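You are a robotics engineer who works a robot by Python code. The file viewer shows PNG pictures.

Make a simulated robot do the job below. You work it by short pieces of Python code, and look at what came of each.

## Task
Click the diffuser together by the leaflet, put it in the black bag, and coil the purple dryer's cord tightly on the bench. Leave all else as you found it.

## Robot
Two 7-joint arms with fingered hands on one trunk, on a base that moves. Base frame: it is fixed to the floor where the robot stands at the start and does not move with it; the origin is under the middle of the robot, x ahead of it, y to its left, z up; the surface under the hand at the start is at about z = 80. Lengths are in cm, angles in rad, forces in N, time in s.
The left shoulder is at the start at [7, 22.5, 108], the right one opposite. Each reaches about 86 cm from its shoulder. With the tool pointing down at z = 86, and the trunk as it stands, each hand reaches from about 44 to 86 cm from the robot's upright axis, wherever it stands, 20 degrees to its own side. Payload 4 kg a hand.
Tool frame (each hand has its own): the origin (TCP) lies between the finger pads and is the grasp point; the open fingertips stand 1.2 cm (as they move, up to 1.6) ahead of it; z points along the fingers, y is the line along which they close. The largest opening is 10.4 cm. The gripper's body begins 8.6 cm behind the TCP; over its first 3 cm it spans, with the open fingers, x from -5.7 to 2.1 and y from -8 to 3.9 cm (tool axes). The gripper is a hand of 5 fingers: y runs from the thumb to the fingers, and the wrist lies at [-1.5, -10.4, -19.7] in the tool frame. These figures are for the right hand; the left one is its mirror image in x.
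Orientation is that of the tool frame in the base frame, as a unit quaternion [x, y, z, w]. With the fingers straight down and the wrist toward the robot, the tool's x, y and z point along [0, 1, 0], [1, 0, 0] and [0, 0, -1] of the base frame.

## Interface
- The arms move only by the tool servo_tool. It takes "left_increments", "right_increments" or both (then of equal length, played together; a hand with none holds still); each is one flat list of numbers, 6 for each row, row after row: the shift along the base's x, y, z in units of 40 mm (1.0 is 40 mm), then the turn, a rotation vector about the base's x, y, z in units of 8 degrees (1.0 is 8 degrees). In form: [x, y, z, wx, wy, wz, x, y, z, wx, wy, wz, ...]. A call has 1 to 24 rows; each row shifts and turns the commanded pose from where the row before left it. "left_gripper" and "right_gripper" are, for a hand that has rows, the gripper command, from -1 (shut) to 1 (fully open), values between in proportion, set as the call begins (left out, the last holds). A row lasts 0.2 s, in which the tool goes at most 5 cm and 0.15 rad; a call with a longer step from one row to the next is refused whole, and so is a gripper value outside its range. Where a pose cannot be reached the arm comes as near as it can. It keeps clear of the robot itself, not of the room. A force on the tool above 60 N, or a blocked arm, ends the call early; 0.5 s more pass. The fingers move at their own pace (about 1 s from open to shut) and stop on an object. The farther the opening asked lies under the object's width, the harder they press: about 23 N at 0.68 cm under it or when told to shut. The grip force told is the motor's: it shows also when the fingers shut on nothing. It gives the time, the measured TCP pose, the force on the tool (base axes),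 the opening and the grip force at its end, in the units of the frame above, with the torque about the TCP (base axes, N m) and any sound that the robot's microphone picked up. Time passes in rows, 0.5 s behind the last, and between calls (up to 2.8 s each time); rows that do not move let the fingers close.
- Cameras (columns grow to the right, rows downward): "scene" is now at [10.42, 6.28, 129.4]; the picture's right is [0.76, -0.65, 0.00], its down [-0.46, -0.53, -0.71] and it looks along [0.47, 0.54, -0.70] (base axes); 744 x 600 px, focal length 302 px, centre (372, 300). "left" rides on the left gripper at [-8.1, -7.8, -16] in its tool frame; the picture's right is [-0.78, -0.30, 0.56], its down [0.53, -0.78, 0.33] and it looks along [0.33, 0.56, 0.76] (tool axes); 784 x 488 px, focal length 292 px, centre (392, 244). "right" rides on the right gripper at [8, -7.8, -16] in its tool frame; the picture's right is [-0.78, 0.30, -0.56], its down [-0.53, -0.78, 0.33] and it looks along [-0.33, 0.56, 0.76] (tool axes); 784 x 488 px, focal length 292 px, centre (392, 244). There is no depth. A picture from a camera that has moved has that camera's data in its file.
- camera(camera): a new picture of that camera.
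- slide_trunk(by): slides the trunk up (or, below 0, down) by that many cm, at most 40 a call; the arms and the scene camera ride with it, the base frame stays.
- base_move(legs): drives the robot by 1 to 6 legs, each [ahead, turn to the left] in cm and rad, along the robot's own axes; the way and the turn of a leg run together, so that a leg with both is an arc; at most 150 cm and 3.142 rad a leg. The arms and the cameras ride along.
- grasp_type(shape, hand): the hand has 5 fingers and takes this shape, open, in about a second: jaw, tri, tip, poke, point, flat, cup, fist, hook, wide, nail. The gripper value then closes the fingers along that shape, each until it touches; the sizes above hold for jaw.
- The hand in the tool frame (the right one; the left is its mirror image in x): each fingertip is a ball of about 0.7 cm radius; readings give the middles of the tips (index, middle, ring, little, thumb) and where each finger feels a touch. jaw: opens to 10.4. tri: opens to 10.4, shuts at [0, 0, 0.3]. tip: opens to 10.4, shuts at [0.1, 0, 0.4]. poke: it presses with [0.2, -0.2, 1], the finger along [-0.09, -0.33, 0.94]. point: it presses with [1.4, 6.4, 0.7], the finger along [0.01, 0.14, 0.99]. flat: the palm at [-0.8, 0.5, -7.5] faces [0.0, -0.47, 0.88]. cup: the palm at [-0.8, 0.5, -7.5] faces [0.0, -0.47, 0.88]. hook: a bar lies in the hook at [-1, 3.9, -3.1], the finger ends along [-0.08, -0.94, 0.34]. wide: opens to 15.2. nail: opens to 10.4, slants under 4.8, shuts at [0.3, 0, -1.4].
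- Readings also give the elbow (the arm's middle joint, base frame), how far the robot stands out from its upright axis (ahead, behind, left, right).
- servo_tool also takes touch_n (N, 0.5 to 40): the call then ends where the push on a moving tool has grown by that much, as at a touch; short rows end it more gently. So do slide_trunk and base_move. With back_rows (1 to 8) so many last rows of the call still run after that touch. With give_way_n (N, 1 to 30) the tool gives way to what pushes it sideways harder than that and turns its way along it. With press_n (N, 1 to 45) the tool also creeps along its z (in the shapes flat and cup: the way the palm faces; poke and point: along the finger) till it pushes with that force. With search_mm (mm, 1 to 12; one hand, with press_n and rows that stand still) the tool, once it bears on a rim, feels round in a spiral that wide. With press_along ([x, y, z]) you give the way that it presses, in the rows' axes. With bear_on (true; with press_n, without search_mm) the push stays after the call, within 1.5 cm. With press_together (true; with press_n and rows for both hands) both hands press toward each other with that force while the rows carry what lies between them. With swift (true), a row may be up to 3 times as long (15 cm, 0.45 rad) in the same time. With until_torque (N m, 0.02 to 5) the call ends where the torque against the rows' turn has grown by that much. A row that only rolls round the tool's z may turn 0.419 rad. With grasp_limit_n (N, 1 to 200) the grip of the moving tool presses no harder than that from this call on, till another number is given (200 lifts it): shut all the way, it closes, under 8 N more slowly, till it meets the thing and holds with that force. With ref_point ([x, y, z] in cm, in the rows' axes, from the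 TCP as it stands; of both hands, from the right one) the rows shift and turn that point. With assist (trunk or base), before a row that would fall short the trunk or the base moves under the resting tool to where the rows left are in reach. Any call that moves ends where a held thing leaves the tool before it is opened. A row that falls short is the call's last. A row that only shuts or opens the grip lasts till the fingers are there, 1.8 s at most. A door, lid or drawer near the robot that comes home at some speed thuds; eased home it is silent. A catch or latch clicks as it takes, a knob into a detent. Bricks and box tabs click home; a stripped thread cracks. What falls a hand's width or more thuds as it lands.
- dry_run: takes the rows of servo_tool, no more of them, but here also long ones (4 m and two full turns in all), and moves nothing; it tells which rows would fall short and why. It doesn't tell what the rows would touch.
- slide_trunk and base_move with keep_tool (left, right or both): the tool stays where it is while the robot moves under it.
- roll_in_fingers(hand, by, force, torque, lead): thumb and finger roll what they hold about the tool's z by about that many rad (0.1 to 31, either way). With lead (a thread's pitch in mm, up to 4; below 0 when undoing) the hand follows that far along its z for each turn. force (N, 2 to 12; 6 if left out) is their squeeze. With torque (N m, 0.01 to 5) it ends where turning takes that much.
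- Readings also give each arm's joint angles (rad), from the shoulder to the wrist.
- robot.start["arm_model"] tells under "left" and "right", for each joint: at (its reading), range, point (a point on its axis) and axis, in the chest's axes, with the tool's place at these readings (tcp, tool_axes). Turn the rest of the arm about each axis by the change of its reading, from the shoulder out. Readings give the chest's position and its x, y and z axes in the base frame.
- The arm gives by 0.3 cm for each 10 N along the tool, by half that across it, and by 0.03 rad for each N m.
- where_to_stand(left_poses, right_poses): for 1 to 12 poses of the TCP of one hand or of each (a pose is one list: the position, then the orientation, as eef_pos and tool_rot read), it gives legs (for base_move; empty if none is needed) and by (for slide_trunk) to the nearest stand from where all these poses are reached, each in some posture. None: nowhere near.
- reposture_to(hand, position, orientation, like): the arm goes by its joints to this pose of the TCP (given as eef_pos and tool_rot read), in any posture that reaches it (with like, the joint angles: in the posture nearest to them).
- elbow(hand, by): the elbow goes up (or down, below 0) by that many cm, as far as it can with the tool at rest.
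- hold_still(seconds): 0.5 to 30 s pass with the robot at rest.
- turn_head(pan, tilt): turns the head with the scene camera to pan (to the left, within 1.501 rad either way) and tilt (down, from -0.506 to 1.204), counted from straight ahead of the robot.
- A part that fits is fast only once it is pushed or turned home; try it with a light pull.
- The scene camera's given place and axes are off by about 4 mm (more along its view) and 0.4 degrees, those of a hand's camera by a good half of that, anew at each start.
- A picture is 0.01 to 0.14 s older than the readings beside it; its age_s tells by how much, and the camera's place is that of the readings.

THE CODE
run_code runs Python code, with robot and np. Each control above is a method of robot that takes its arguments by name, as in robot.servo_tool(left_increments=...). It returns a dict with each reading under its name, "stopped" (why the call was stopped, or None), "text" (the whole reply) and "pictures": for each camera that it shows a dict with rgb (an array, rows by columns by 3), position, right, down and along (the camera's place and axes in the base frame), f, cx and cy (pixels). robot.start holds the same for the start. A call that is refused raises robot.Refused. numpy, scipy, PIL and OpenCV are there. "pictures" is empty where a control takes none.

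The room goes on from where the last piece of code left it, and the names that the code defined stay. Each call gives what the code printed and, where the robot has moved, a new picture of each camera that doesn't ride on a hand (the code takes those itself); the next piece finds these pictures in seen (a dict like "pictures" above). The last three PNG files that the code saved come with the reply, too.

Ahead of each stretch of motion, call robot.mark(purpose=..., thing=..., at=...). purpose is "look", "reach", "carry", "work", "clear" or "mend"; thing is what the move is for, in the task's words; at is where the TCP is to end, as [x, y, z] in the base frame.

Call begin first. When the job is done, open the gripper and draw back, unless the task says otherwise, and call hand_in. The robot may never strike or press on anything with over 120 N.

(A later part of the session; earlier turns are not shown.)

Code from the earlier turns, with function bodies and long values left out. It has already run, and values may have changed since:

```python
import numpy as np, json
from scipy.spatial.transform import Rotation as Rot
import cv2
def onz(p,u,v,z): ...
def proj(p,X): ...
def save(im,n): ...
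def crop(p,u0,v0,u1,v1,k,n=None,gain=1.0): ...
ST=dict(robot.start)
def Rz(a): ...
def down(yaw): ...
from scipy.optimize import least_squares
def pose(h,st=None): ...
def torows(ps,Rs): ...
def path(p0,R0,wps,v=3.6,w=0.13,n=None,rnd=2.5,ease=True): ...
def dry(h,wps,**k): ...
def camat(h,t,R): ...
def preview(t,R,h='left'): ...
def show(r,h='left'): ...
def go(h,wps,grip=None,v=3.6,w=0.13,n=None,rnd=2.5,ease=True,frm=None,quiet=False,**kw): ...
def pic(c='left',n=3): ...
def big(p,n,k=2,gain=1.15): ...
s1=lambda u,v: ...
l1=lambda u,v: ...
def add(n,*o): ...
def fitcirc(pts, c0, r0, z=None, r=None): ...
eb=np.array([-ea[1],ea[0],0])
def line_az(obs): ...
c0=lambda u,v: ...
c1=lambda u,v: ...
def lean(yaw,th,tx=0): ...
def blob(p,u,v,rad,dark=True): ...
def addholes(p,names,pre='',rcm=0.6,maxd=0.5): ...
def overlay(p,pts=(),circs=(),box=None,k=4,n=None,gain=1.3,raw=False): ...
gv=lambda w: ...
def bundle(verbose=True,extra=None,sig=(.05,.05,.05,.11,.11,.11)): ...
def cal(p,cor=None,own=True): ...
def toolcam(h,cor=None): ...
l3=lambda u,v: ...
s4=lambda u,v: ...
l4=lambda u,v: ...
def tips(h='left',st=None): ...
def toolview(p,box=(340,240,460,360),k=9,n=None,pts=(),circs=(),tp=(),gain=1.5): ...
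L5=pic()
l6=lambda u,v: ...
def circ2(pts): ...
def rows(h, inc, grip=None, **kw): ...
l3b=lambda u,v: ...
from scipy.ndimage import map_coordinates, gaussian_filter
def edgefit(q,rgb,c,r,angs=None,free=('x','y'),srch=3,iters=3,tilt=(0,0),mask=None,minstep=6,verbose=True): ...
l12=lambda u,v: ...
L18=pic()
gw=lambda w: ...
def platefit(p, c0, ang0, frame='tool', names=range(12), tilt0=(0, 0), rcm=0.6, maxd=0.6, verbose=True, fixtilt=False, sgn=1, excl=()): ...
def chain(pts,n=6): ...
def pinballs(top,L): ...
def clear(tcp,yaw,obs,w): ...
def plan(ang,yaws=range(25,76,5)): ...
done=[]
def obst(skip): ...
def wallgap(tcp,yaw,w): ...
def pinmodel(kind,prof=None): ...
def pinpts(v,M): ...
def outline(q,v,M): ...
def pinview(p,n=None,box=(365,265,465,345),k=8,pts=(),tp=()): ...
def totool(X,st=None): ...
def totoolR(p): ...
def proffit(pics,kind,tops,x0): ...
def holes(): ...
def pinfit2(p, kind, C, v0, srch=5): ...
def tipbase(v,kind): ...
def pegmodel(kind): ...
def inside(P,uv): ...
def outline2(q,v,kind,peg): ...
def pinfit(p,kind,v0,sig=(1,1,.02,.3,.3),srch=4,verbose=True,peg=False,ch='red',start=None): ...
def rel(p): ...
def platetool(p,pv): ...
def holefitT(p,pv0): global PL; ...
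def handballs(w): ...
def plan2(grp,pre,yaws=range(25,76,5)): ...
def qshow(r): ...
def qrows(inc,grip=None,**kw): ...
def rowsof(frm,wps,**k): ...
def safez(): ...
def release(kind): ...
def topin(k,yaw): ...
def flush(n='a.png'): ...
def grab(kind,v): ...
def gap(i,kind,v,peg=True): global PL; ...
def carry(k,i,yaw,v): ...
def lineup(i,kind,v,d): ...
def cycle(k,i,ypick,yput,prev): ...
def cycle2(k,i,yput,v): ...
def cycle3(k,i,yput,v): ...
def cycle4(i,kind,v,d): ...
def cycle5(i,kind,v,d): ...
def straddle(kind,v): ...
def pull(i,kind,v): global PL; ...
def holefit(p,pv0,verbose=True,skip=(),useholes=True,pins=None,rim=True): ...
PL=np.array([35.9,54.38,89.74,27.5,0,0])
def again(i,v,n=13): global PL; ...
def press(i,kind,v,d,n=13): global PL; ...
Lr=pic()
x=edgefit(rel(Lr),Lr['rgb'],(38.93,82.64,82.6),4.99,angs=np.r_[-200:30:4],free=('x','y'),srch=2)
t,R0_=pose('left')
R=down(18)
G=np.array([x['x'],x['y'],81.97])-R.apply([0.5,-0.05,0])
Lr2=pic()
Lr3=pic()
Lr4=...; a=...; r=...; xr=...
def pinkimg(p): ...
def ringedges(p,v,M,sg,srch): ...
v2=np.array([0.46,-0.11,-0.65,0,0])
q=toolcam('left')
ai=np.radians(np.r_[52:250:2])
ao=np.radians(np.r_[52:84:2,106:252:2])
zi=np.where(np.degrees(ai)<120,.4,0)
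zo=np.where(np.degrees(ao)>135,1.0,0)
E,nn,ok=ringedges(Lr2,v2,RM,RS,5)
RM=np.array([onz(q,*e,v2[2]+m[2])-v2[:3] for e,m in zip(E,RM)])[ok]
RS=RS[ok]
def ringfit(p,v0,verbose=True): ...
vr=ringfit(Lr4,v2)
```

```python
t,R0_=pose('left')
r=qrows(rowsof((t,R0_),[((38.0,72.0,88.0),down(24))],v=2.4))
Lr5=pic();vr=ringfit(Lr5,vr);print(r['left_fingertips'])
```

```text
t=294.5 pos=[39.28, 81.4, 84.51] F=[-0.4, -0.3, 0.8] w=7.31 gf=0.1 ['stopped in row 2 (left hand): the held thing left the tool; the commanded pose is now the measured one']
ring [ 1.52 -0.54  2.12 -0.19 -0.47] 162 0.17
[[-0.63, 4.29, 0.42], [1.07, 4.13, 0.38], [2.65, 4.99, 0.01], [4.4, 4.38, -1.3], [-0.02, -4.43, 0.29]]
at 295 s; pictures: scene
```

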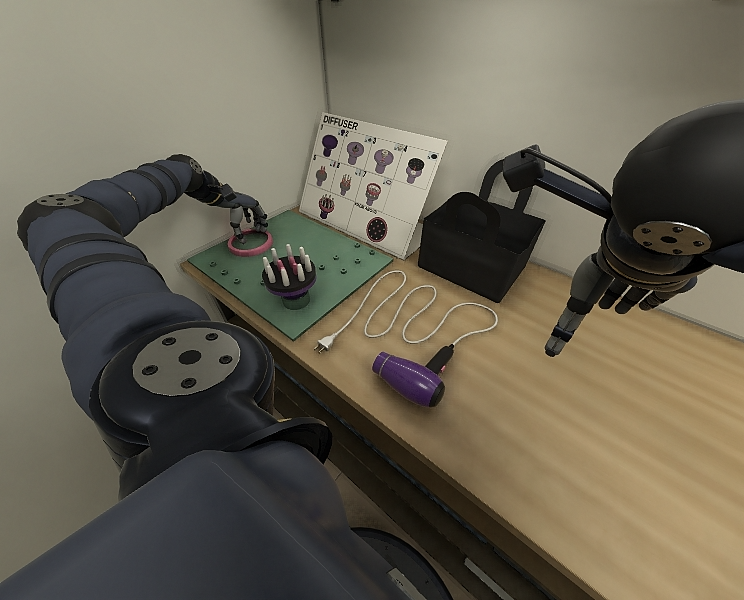

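```python
robot.mark(purpose='mend',thing='diffuser ring (step 7)',at=[38.5,82,81.8])
r=qrows([[0,0,0]],grip=gw(13.6))
Lr6=pic();vr=ringfit(Lr6,[1.4,-.6,1.9,0,0]);t,R=pose('left');print(t+R.apply(vr[:3]),r['left_fingertips'])
crop(Lr6,400,200,540,420,6,'a.png',1.2)
crop(L18,370,30,560,100,8,'b.png',1.2)
crop(L5,390,60,510,200,8,'c.png',1.2);
```

```text
t=296.9 pos=[39.2, 81.34, 84.61] F=[-0.27, -0.03, 0.21] w=13.76 gf=0.1 []
ring [ 1.5  -0.57  1.95  0.2   0.72] 188 0.2
[38.2  82.58 82.65] [[-0.64, 7.52, -0.82], [1.09, 7.57, -0.7], [2.7, 7.61, -1.09], [4.44, 7.09, -3.04], [0.0, -7.72, -0.82]]
at 297 s; pictures: scene, a.png, b.png, c.png
```

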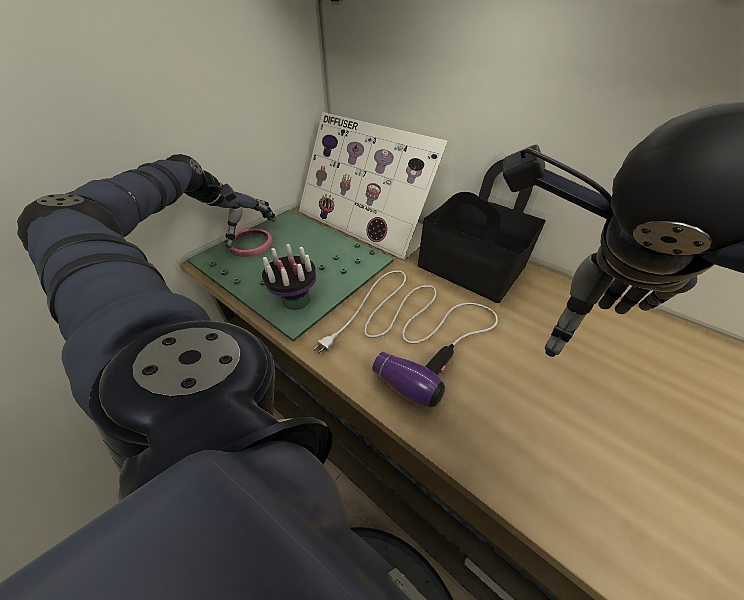

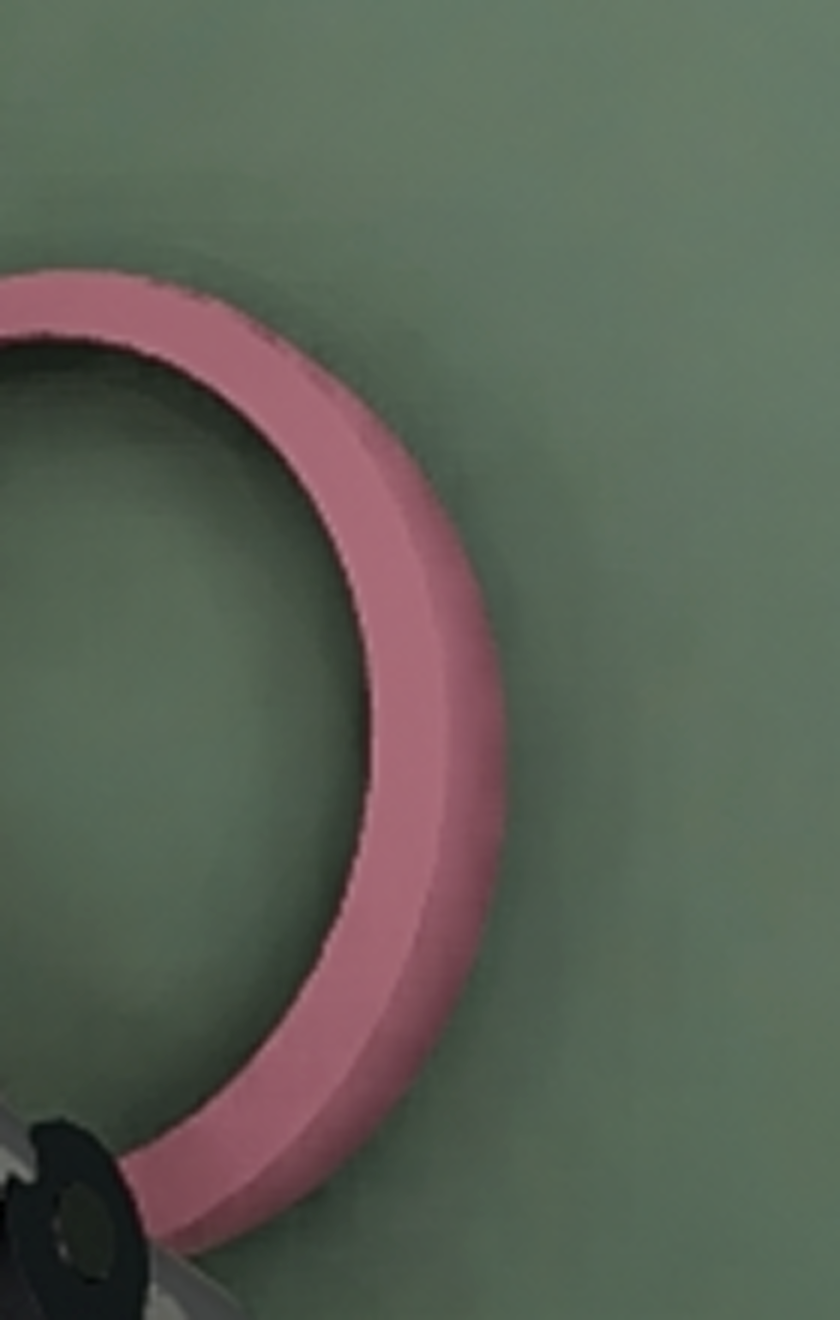

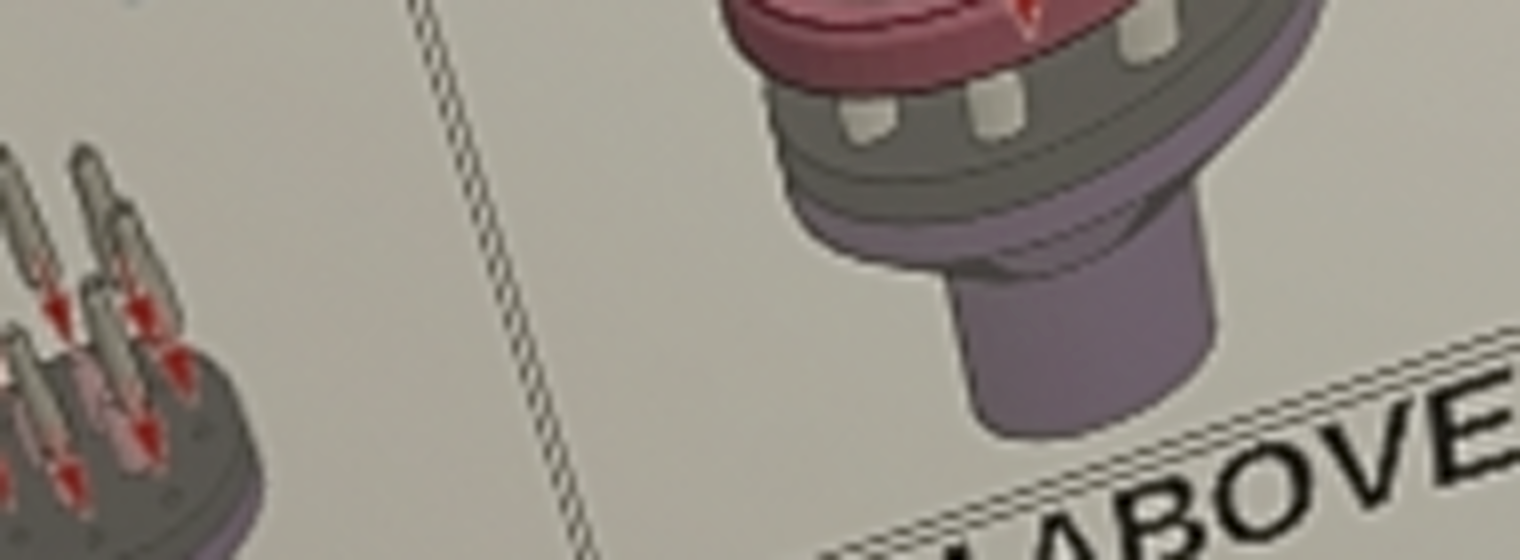

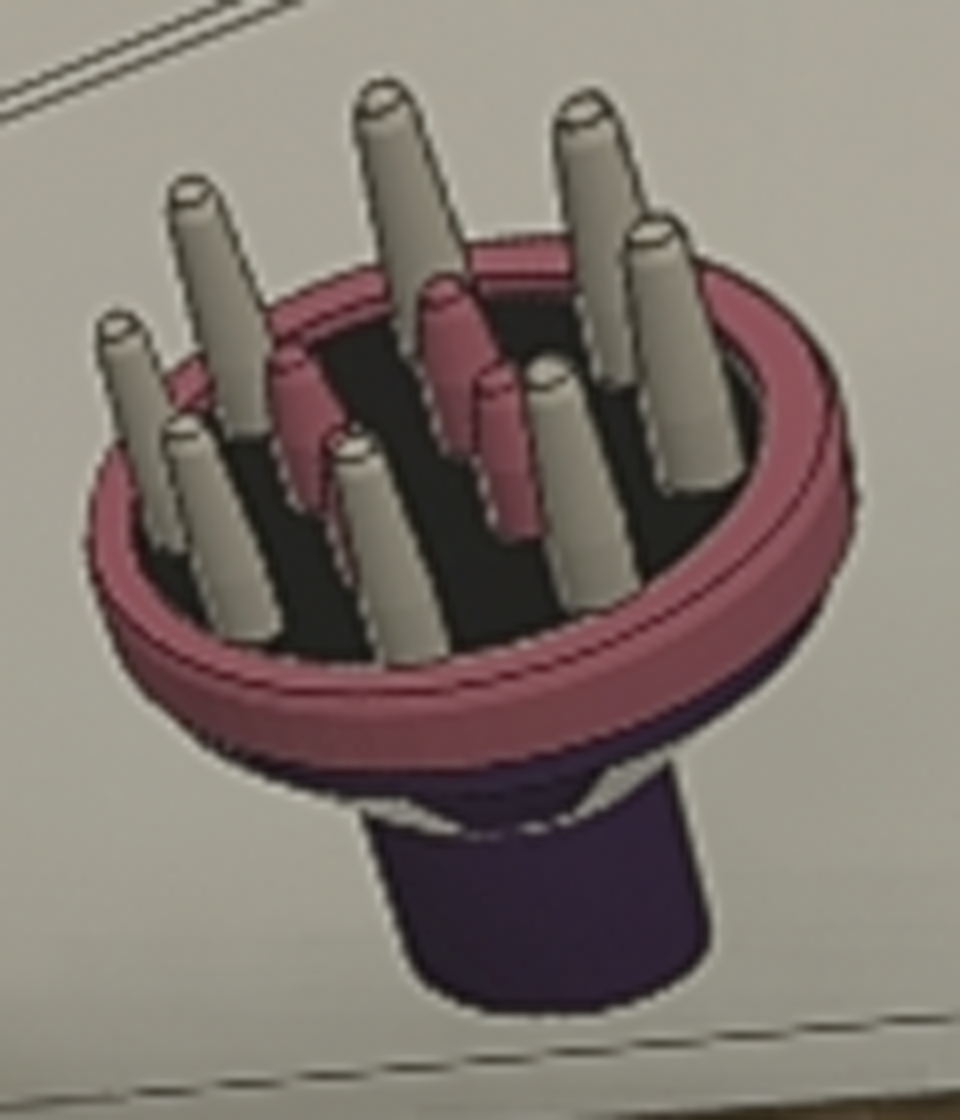

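```python
t,R0_=pose('left');C=t+R0_.apply(vr[:3])
R=down(18)*Rot.from_euler('x',-1.3,degrees=True)
print('thumb/finger heights',R.apply([[0,-6.4,0],[0,6.3,0]])[:,2])
G=np.r_[C[:2],81.72]-R.apply([0.5,-0.1,0])
r=qrows(rowsof((t,R0_),[(G+[0,0,1.6],R),(G,R)],v=1.2,rnd=.8))
r=qrows([[0,0,0]]*3,grip=-1,grasp_limit_n=7);print(r['left_fingertips'])
Lr7=pic();vr=ringfit(Lr7,[.5,-.1,-.85,1.3,0])
```

```text
thumb/finger heights [-0.15  0.14]
t=298.1 pos=[38.38, 82.2, 81.65] F=[0.5, 0.9, 0.3] w=13.76 gf=0.0 []
t=300.0 pos=[38.27, 82.09, 81.87] F=[-0.11, 0.13, 1.77] w=10.95 gf=6.2 ['left_touch: [[-0.57, 5.68, -0.14], [1.06, 5.85, 0.33], [2.55, 5.43, -0.12], -, [-0.08, -5.96, -0.43]]']
[[-0.58, 6.26, 0.13], [1.08, 6.23, 0.32], [2.78, 5.89, 0.0], [4.25, 5.39, -1.72], [-0.13, -6.59, -0.16]]
ring [ 0.55 -0.15 -0.65  1.13 -0.56] 188 0.2
at 300 s; pictures: scene
```

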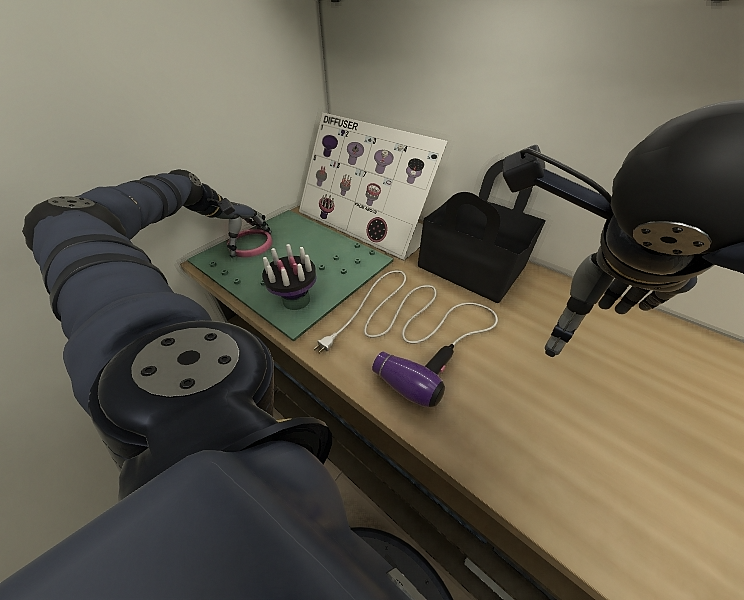

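```python
r=qrows([[0,0,0.4],[0,-.2,0.6],[0,-.3,0.4]])
Lr8=pic();vr=ringfit(Lr8,vr);print(r['left_fingertips'])
r=qrows([[0,-.4,0.05],[0,-.6,0.05],[0,-.6,0.05],[0,-.6,0.05],[0,-.4,0.05]])
Lr9=pic();vr=ringfit(Lr9,vr);print(r['left_fingertips'])
save(np.hstack([toolview(p,(280,160,560,450),2.7) for p in (Lr8,Lr9)]),'a.png')
```

```text
t=301.1 pos=[38.44, 81.69, 83.06] F=[-0.3, -0.6, -0.8] w=10.82 gf=7.1 ['left_touch: [[-0.63, 5.48, -0.11], [1.15, 5.69, 0.37], [2.59, 5.24, -0.18], -, [0.12, -6.13, -0.28]]']
ring [ 0.67 -0.16 -0.43  0.57  3.85] 188 0.21
[[-0.57, 6.14, 0.18], [1.19, 6.23, 0.3], [2.67, 5.79, -0.03], [4.25, 5.39, -1.72], [0.08, -6.59, -0.09]]
t=302.5 pos=[38.37, 79.15, 83.24] F=[-0.6, 0.3, 0.0] w=10.89 gf=6.7 ['left_touch: [[-0.6, 5.59, -0.12], [1.0, 5.69, 0.29], [2.54, 5.41, -0.04], -, [-0.01, -6.01, -0.23]]']
ring [ 0.59 -0.13 -0.47  1.07  2.21] 188 0.2
[[-0.61, 6.21, 0.28], [1.19, 6.23, 0.3], [2.66, 5.76, 0.03], [4.25, 5.39, -1.72], [0.07, -6.55, -0.09]]
at 302 s; pictures: scene, a.png
```

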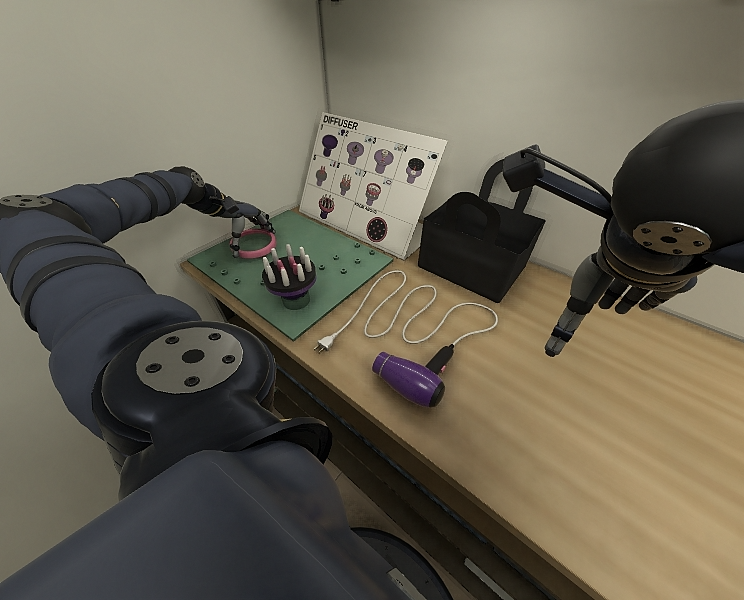

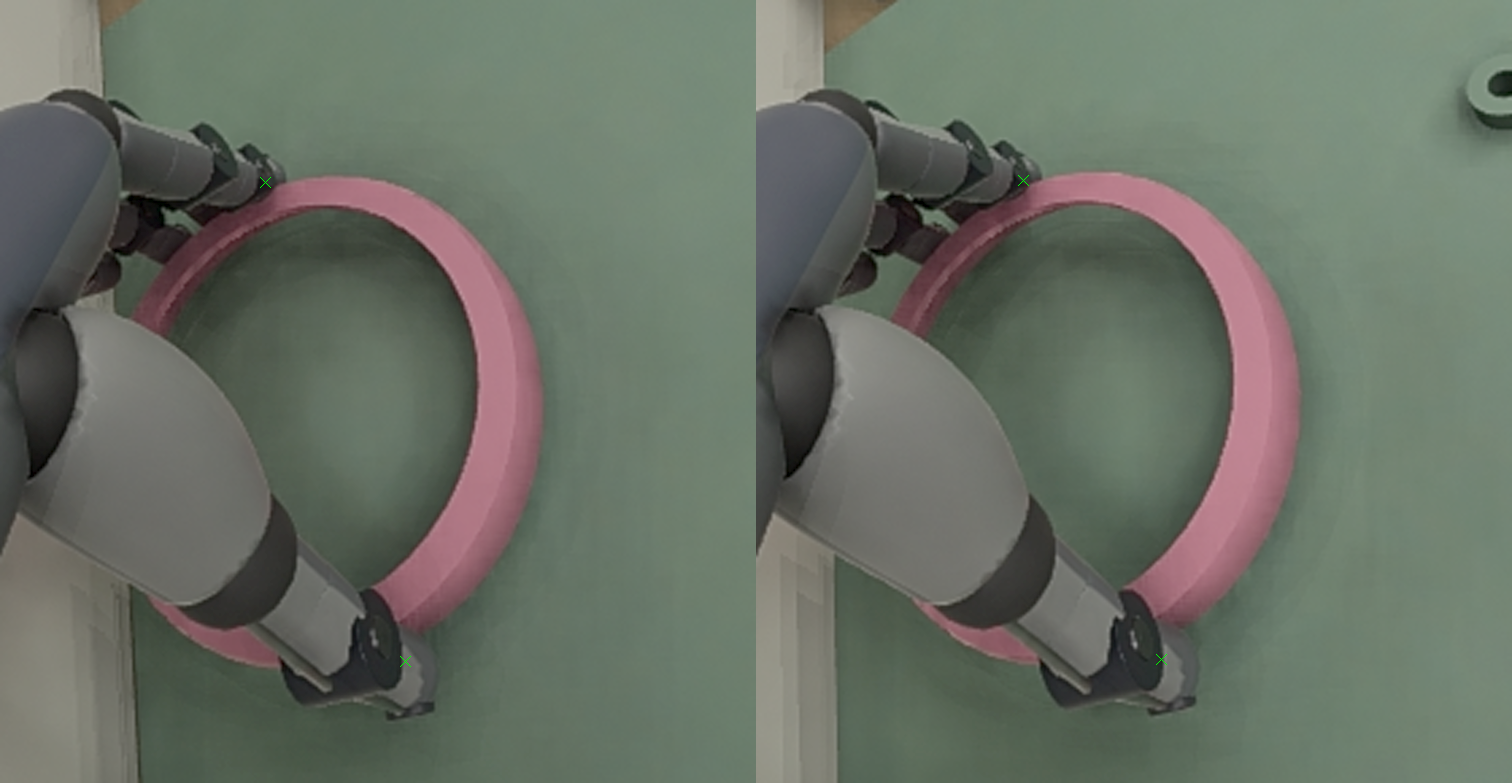

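```python
robot.mark(purpose='carry',thing='diffuser ring (step 7)',at=[36.2,54,95])
t,R0_=pose('left');PL[3]=30.5
R=down(31)*Rot.from_rotvec(np.radians([vr[3],vr[4],0])).inv()
T=np.r_[PL[:2],95.3]-R.apply(vr[:3])
r=qrows(rowsof((t,R0_),[((37.9,75,91.5),None),((37.3,67.5,96.6),None),(T+[0,0,1.5],R),(T,R)],v=2.2,rnd=3))
Lr10=pic();vr=ringfit(Lr10,vr)
pv,Hs=holefit(Lr10,PL,skip=done)
t,R=pose('left');print('ring in base',t+R.apply(vr[:3]),'axis',(R*Rot.from_rotvec(np.radians([vr[3],vr[4],0]))).apply([0,0,1]))
im=overlay(dict(rel(Lr10),cam='left'),Hs,[list(pv[:3])+[5.5]],(280,160,560,450),4,'a.png',raw=True,gain=1.5);
```

```text
t=306.5 pos=[36.14, 53.78, 95.01] F=[0.2, -0.5, 0.1] w=10.89 gf=7.0 ['left_touch: [[-0.48, 5.56, -0.05], [1.02, 5.7, 0.36], [2.5, 5.47, -0.04], -, [0.01, -6.1, -0.29]]']
ring [ 0.48 -0.34 -0.92  3.17  3.47] 185 0.3
plate [35.68 54.34 89.81 30.82  0.23  0.84] holes [] pin pts 172 rim pts 53 rim res -0.09
ring in base [35.57 54.04 95.9 ] axis [-0.04  0.   -1.  ]
at 306 s; pictures: scene, a.png
```

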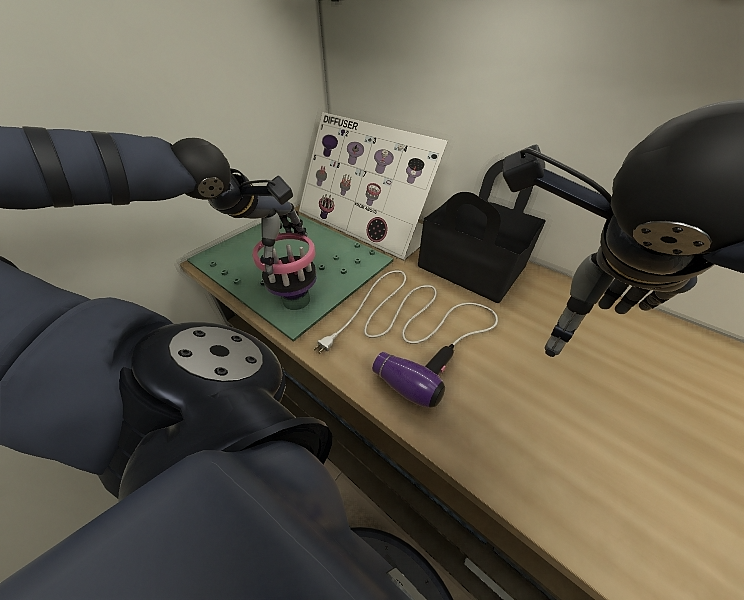

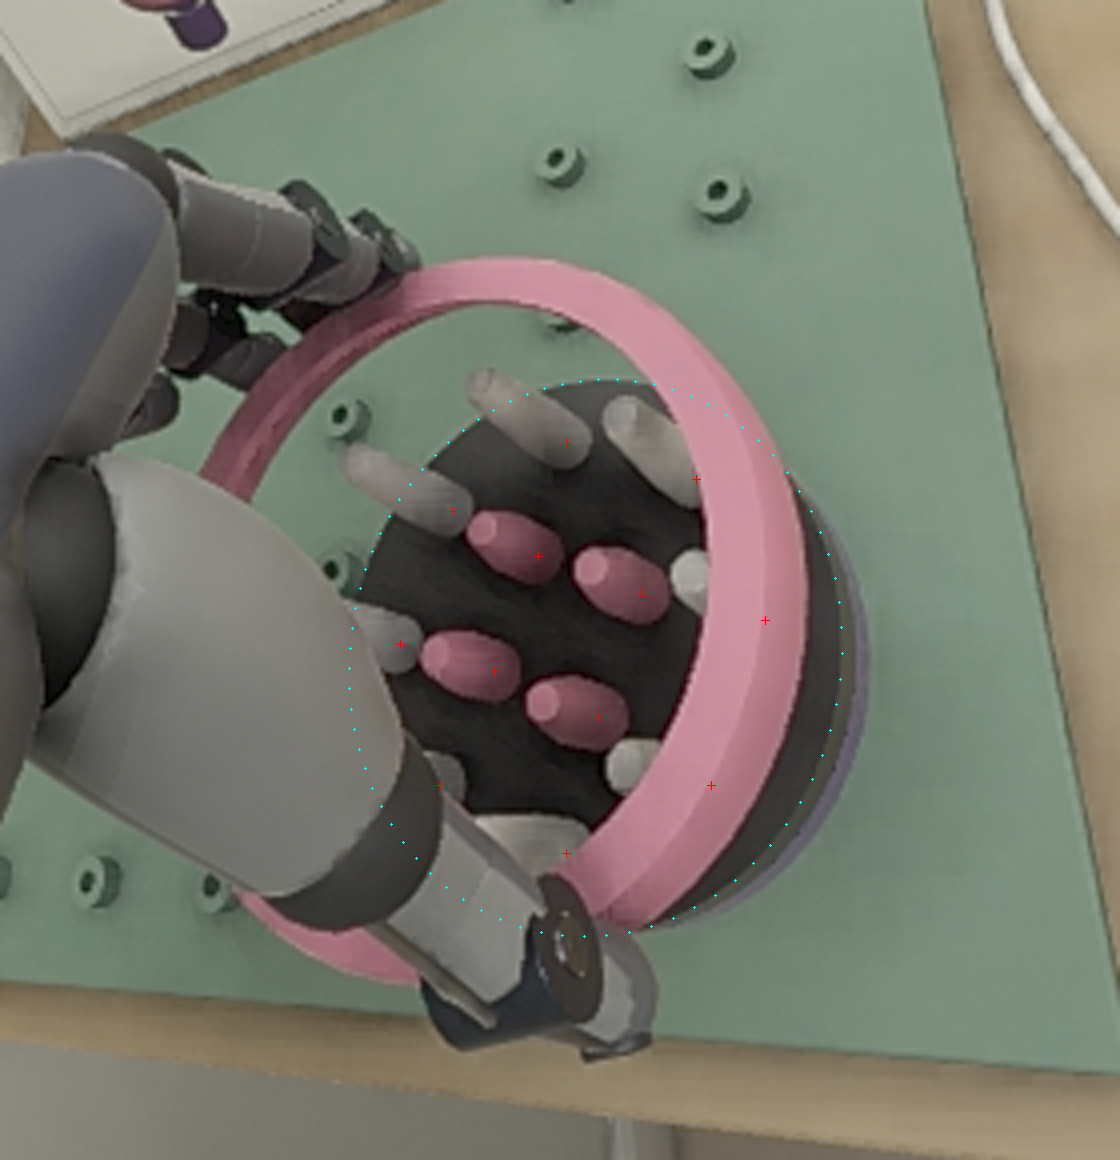

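```python
def ringfit(p,v0,verbose=True,sz=.2):
    v=np.array(v0,float);srch=3
    for it in range(5):
        E,nn,ok=ringedges(p,v,RM,RS,srch)
        sol=least_squares(lambda w:np.r_[((proj(toolcam('left'),pinpts(w,RM))-E)*nn).sum(1)[ok],(w[2]-v0[2])/sz],v,loss='cauchy',f_scale=.6);v=sol.x;srch=max(2,srch*.7)
    if verbose: print('ring',v,ok.sum(),np.median(np.abs(sol.fun)).round(2))
    return v
v9=np.array([0.59,-0.13,-0.47,1.07,2.21])
vr=ringfit(Lr10,v9,sz=.005)
a=crop(Lr9,320,215,495,415,4.4);b=crop(Lr10,320,215,495,415,4.4)
m=(pinkimg(Lr9)>22).astype(np.uint8)[215:415,320:495];m=cv2.resize(cv2.resize(pinkimg(Lr9)[215:415,320:495],None,fx=4.4,fy=4.4,interpolation=cv2.INTER_CUBIC),None,fx=1,fy=1)>15
cs,_=cv2.findContours(m.astype(np.uint8),cv2.RETR_LIST,cv2.CHAIN_APPROX_NONE)
for im in(a,b):
    for c in cs:
        for pt in c[::7,0]: cv2.circle(im,(int(pt[0]),int(pt[1])),1,(0,255,255),-1)
save(np.hstack([a,b]),'a.png')
t,R=pose('left');print('ring in base',t+R.apply(vr[:3]))
```

```text
ring [ 0.57 -0.16 -0.47  0.65  3.13] 187 0.49
ring in base [35.69 54.2  95.46]
at 306 s; pictures: a.png
```

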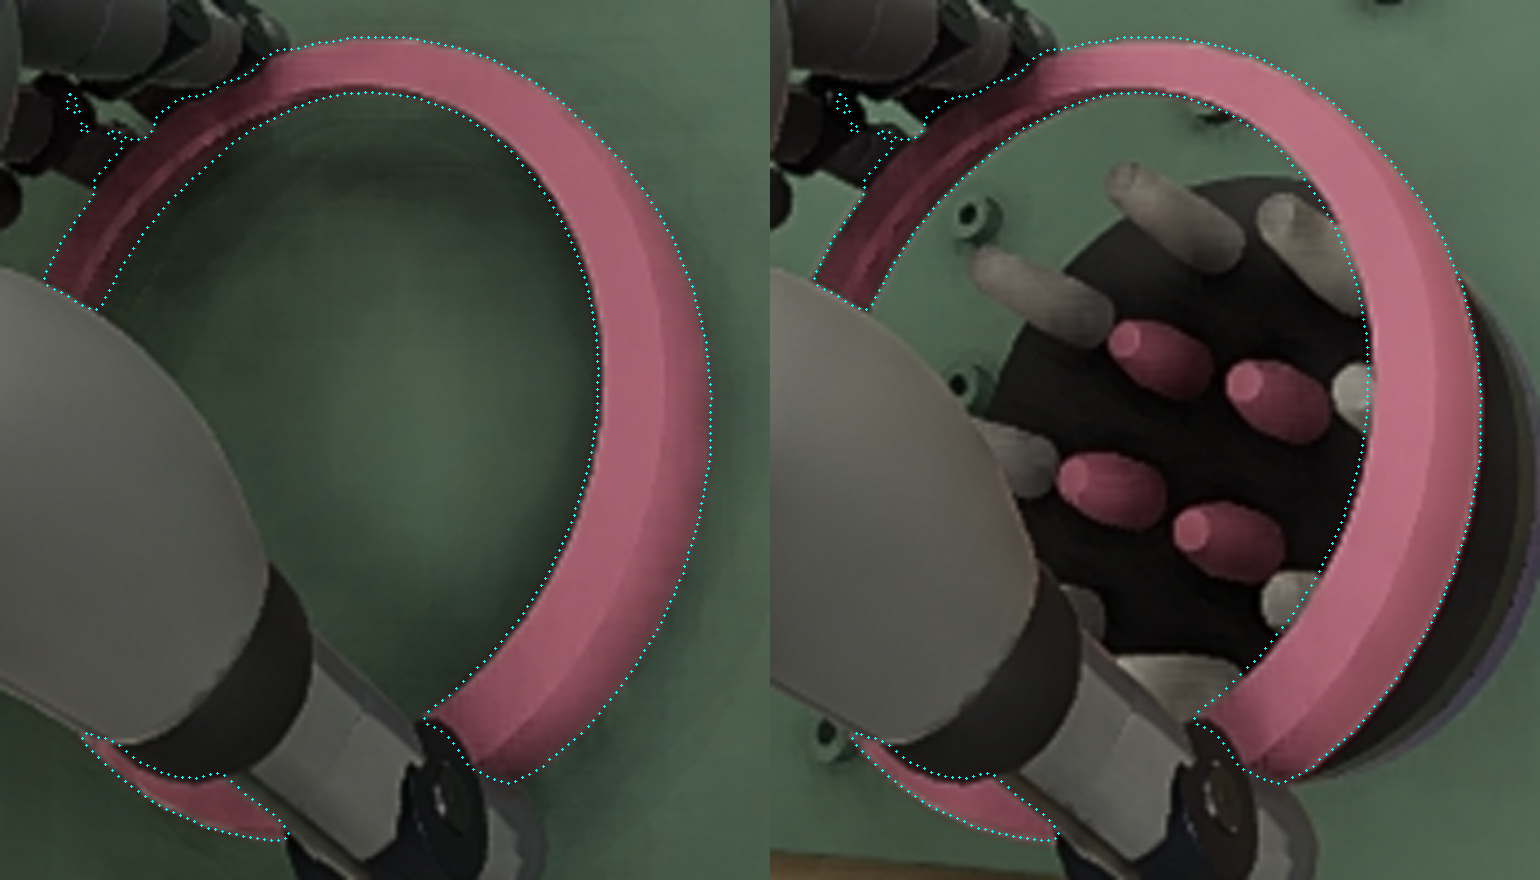

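```python
print(ST.keys() if isinstance(ST,dict) else type(ST))
print(pose('left'))
p=pic('left'); big(p,'a.png')
```

```text
dict_keys(['stopped', 'text', 'time_s', 'left_eef_pos', 'left_tool_rot', 'left_wrist_force', 'left_moment', 'left_gripper_width', 'left_finger_force', 'left_shape', 'left_fingertips', 'left_joint angles', 'left_elbow', 'right_eef_pos', 'right_tool_rot', 'right_wrist_force', 'right_moment', 'right_gripper_width', 'right_finger_force', 'right_shape', 'right_fingertips', 'right_joint angles', 'right_elbow', 'trunk travel left (down, up)', 'robot x, y, heading', 'stands out', 'chest position', 'chest axes', 'head pan, tilt', 'pictures', 'arm_model', "left joints allow a turn about the tool's z of", 'left_mean force', 'left_touch', 'right_mean force', 'the left tool went since the first touch', 'heard', 'stopped in row 8 (left hand)', 'stopped in row 3 (left hand)', 'stopped in row 2 (left hand)'])
(array([36.14, 53.78, 95.01]), Rotation.from_matrix(array([[-0.51,  0.86,  0.04],
                            [ 0.86,  0.51, -0.02],
                            [-0.04,  0.02, -1.  ]])))
at 306 s; pictures: a.png
```

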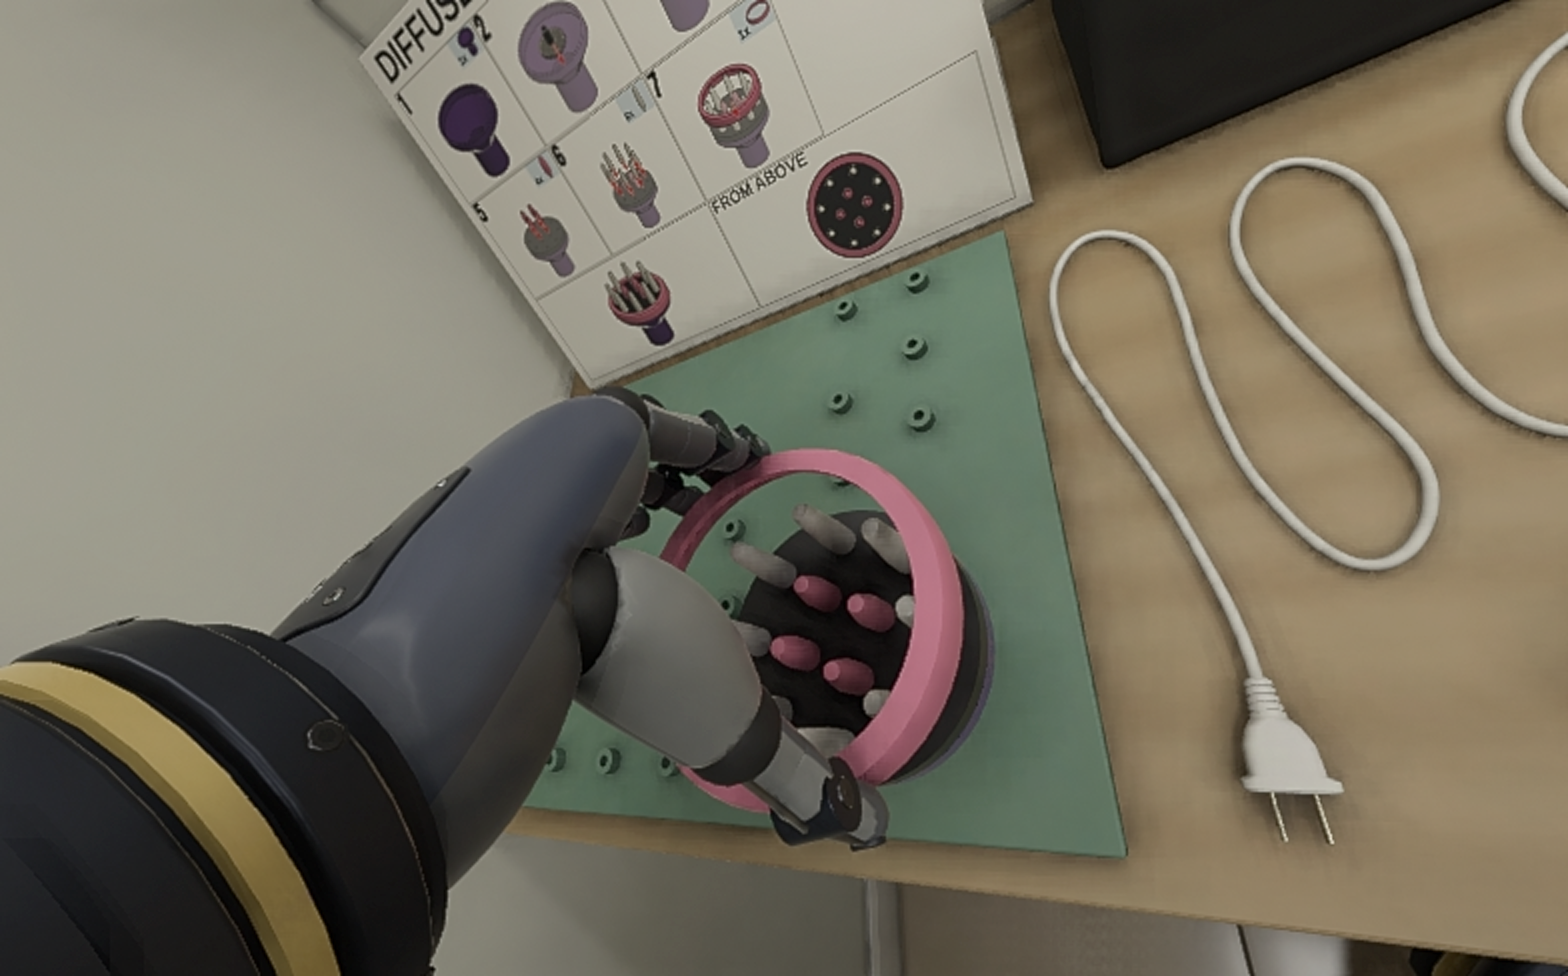

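```python
t,R=pose('left')
print(ST['left_fingertips'])
robot.mark(purpose='carry',thing='pink ring',at=[36.14,53.91,91.3])
r=qrows([[0,0.07,-0.9],[0,0.06,-1.2],[0,0,-1.0],[0,0,-0.55]],touch_n=3)
p=pic('left'); Lr11=p
v=ringfit(p,v9,sz=.005)
t,R=pose('left'); print('ring base',t+R.apply(v[:3]), 'v9',t+R.apply(v9[:3]))
crop(p,280,190,560,450,4,'a.png',1.3)
s=pic('scene'); q=rel(s); c=proj(q,np.array([35.7,54.3,88])); print(c); crop(s,c[0]-80,c[1]-70,c[0]+80,c[1]+70,6,'b.png',1.3)
```

```text
[[-0.61, 6.21, 0.28], [1.19, 6.23, 0.3], [2.66, 5.76, 0.03], [4.25, 5.39, -1.72], [0.07, -6.55, -0.09]]
t=308.3 pos=[36.18, 54.0, 91.32] F=[0.4, -0.2, 0.6] w=10.89 gf=7.4 ['left_touch: [[-0.45, 5.58, 0.06], [1.01, 5.67, 0.33], [2.55, 5.42, 0.0], -, [0.12, -6.04, -0.39]]']
ring [ 0.62 -0.19 -0.47  0.58  1.3 ] 166 0.42
ring base [35.68 54.44 91.76] v9 [35.75 54.45 91.76]
[290.9  278.17]
at 308 s; pictures: scene, a.png, b.png
```

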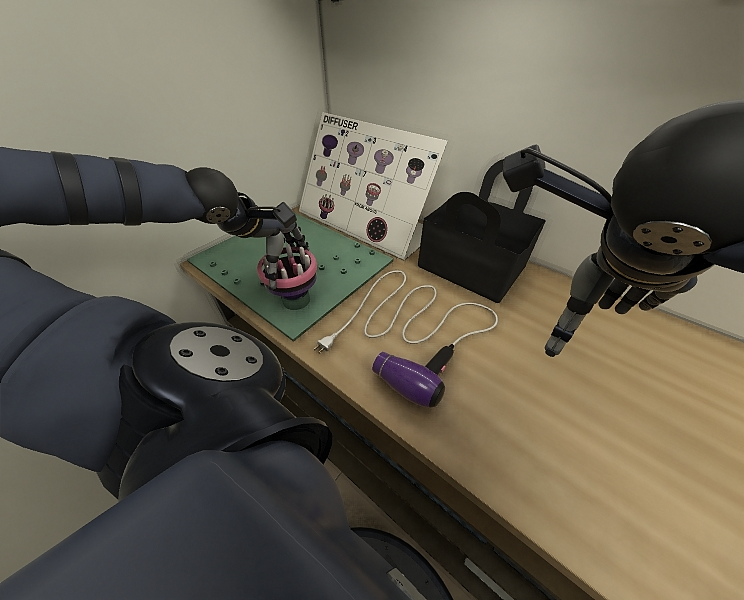

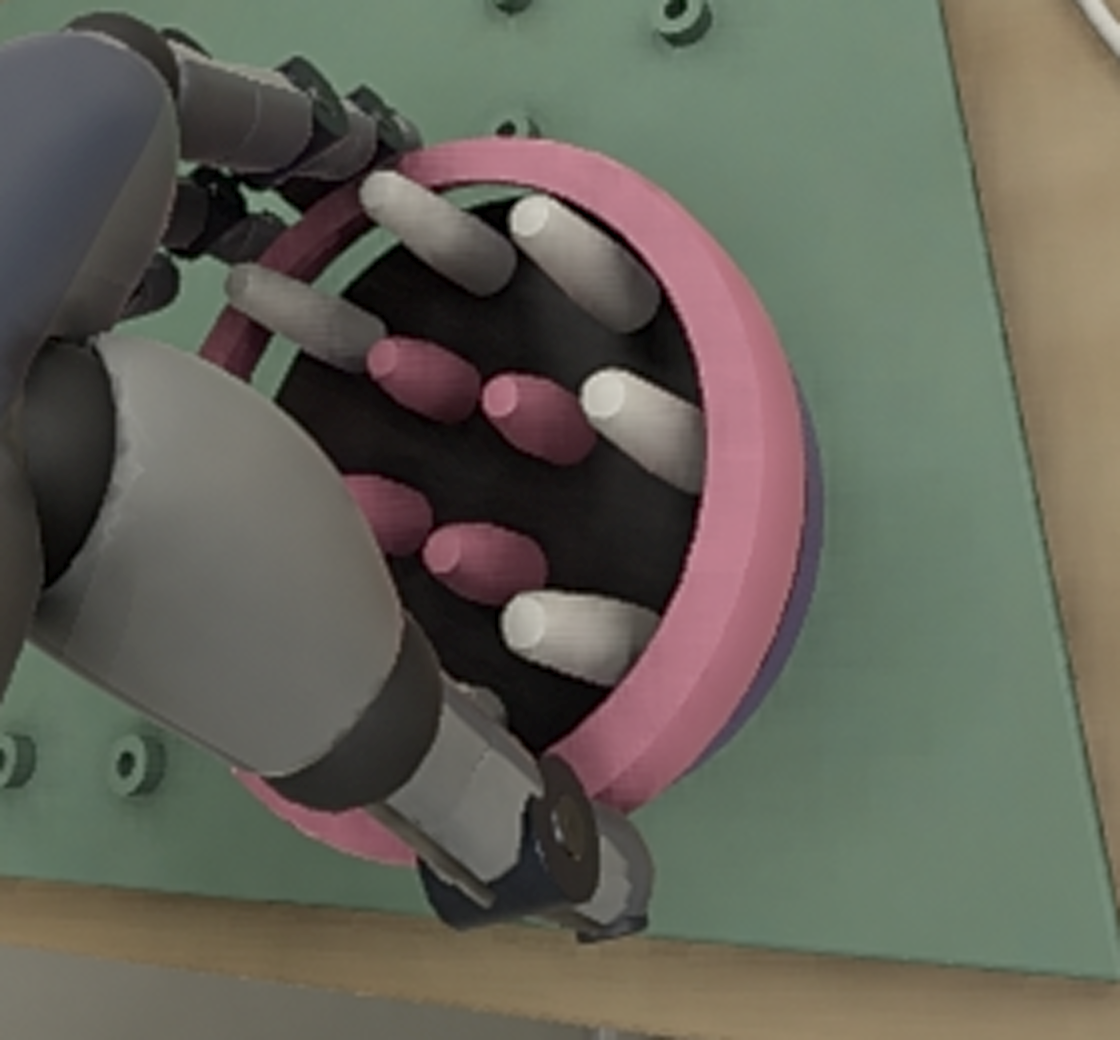

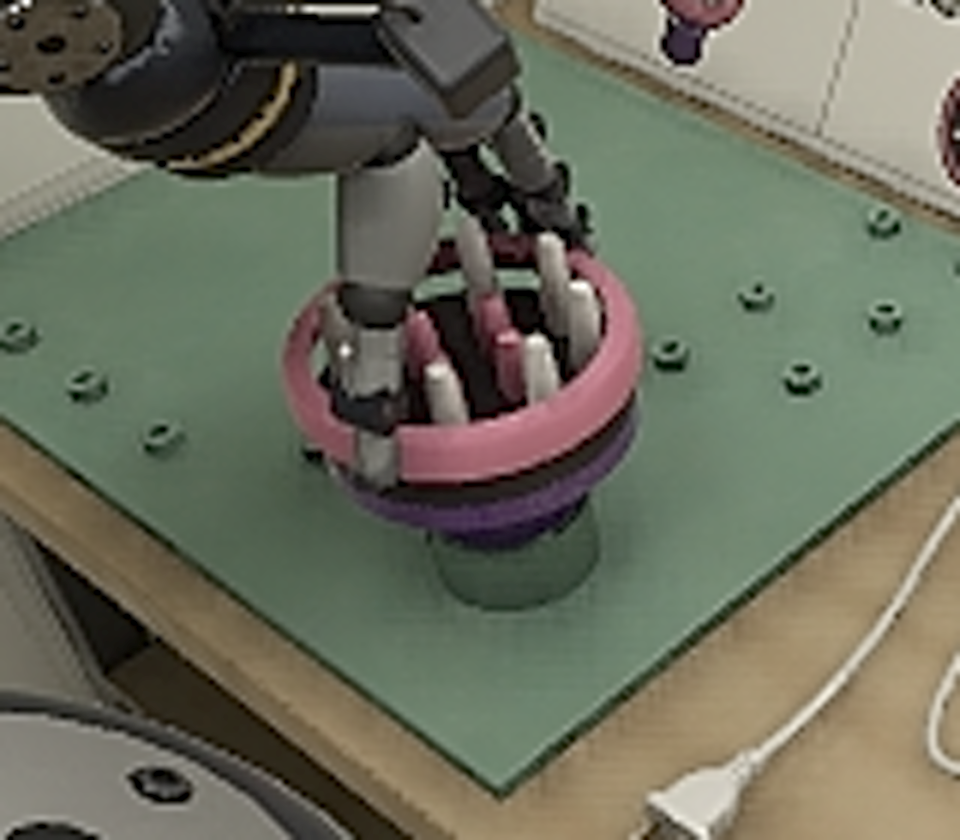

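```python
pv,_=holefit(Lr11,np.array([35.68,54.34,89.8,30.8,0,0]),skip=done,rim=False,useholes=False)
print(PL)
t,R=pose('left'); 
for vv in (v9,v):
    c=t+R.apply(vv[:3]); M=pinpts(vv,np.array([[0,0,0],[0,0,1.]])); n=R.apply(M[1]-M[0]); print(c,n)
```

```text
plate [35.72 54.3  89.9  31.14 -0.3   0.75] holes [] pin pts 203 rim pts 0 rim res 
[35.81 54.38 89.78 30.5   0.    0.  ]
[35.75 54.45 91.76] [ 0.  0. -1.]
[35.68 54.44 91.76] [ 0.02 -0.01 -1.  ]
at 308 s; pictures: none, as the robot has not moved
```

```python
robot.mark(purpose='work',thing='pink ring',at=[36.18,53.9,89.7])
r=qrows([[0,-0.1,-0.25]],touch_n=3)
r=qrows([[0,0,0]]*4,press_n=12,search_mm=3,press_along=[0,0,-1])
print(r['text'][:1500])
p=pic('left'); Lr12=p
v=ringfit(p,v9,sz=.005)
t,R=pose('left'); print('ring base',t+R.apply(v[:3]), 'v9',t+R.apply(v9[:3]))
crop(p,280,190,560,450,4,'a.png',1.3)
s=pic('scene'); q=rel(s); c=proj(q,np.array([35.7,54.3,88])); print(c); crop(s,c[0]-80,c[1]-70,c[0]+80,c[1]+70,6,'b.png',1.3)
```

```text
t=308.8 pos=[36.22, 53.9, 91.07] F=[-0.4, -0.1, -0.9] w=10.89 gf=6.6 ['left_touch: [[-0.5, 5.61, -0.04], [1.0, 5.68, 0.3], [2.52, 5.47, 0.02], -, [0.11, -6.15, -0.25]]']
t=311.7 pos=[36.21, 54.06, 89.37] F=[0.03, 0.7, 3.91] w=10.92 gf=7.0 ['left_touch: [[-0.5, 5.55, -0.1], [0.95, 5.75, 0.33], [2.6, 5.35, -0.15], -, [0.1, -6.01, -0.39]]', 'the left tool went since the first touch: [-0.01, 0.01, -0.09]', 'heard: snap', 'stopped in row 4 (left hand): it sank and bears again, or is held from two sides; the commanded pose is now the measured one']
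time_s: 311.7
left_eef_pos: [36.21, 54.06, 89.37]
left_tool_rot: [0.491, 0.871, 0.003, 0.026]
left_wrist_force: [-0.7, 0.1, 4.4]
left_mean force: [0.03, 0.7, 3.91]
left_moment: [-0.08, 0.11, -0.05]
left_gripper_width: 10.92
left_finger_force: 7.0
left_shape: wide
left_fingertips: [[-0.6, 6.25, 0.04], [1.19, 6.23, 0.3], [2.86, 5.84, 0.07], [4.25, 5.39, -1.72], [0.07, -6.55, -0.09]]
left_touch: [[-0.5, 5.55, -0.1], [0.95, 5.75, 0.33], [2.6, 5.35, -0.15], -, [0.1, -6.01, -0.39]]
left_joint angles: [0.941, 2.309, -1.271, 2.285, 1.236, -0.618, 0.911]
left_elbow: [-3.0, 48.35, 120.78]
right_eef_pos: [49.85, 7.58, 103.29]
right_tool_rot: [0.707, 0.707, 0.001, 0.0]
right_wrist_force: [-0.2, -0.2, -0.2]
right_mean force: [-0.02, -0.09, -0.06]
right_moment: [0.03, -0.02, 0.0]
right_gripper_width: 10.38
right_finger_force: 0.0
right_shape: jaw
right_fingertips: [[0.53, 5.79, 0.33], [-1.09, 5.98, 0.41], [-2.74, 5.92, 0.01], [-4.3, 5.69, -1.87], [0.05, -5.93, 0.18]]
right_joint angles: [1.977, 0.124, -1.459, 1.859, -1.777, 1.714, -1.435]
right_elbow: [43.42, -24.66, 121.1]
left joints allow a turn about the tool's z of: [0.175, -2.094]
the left tool went since the first touch: [-0.01, 0.01, -0.09]
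trunk travel left (down, up): [-57.4, 36.6]
robot x, y, heading: [6.44, 0.47, 0.001]
stands out: [51.0, 27.0, 61.4, 30.8]
chest position: [6.47, 0.14, 107.85]
chest axes: [[1.0, 0.0002, 0.0005], [-0.0002, 1.0, 0.0003], [-0.0005, -0.0003, 1.0]]
head pan, tilt: [0.859, 0.775]
heard: snap
stopped i
ring [ 0.65 -0.12 -0.47  1.51  1.06] 139 0.2
ring base [35.75 54.57 89.81] v9 [35.77 54.51 89.81]
[291.05 278.09]
at 312 s; pictures: scene, a.png, b.png
```

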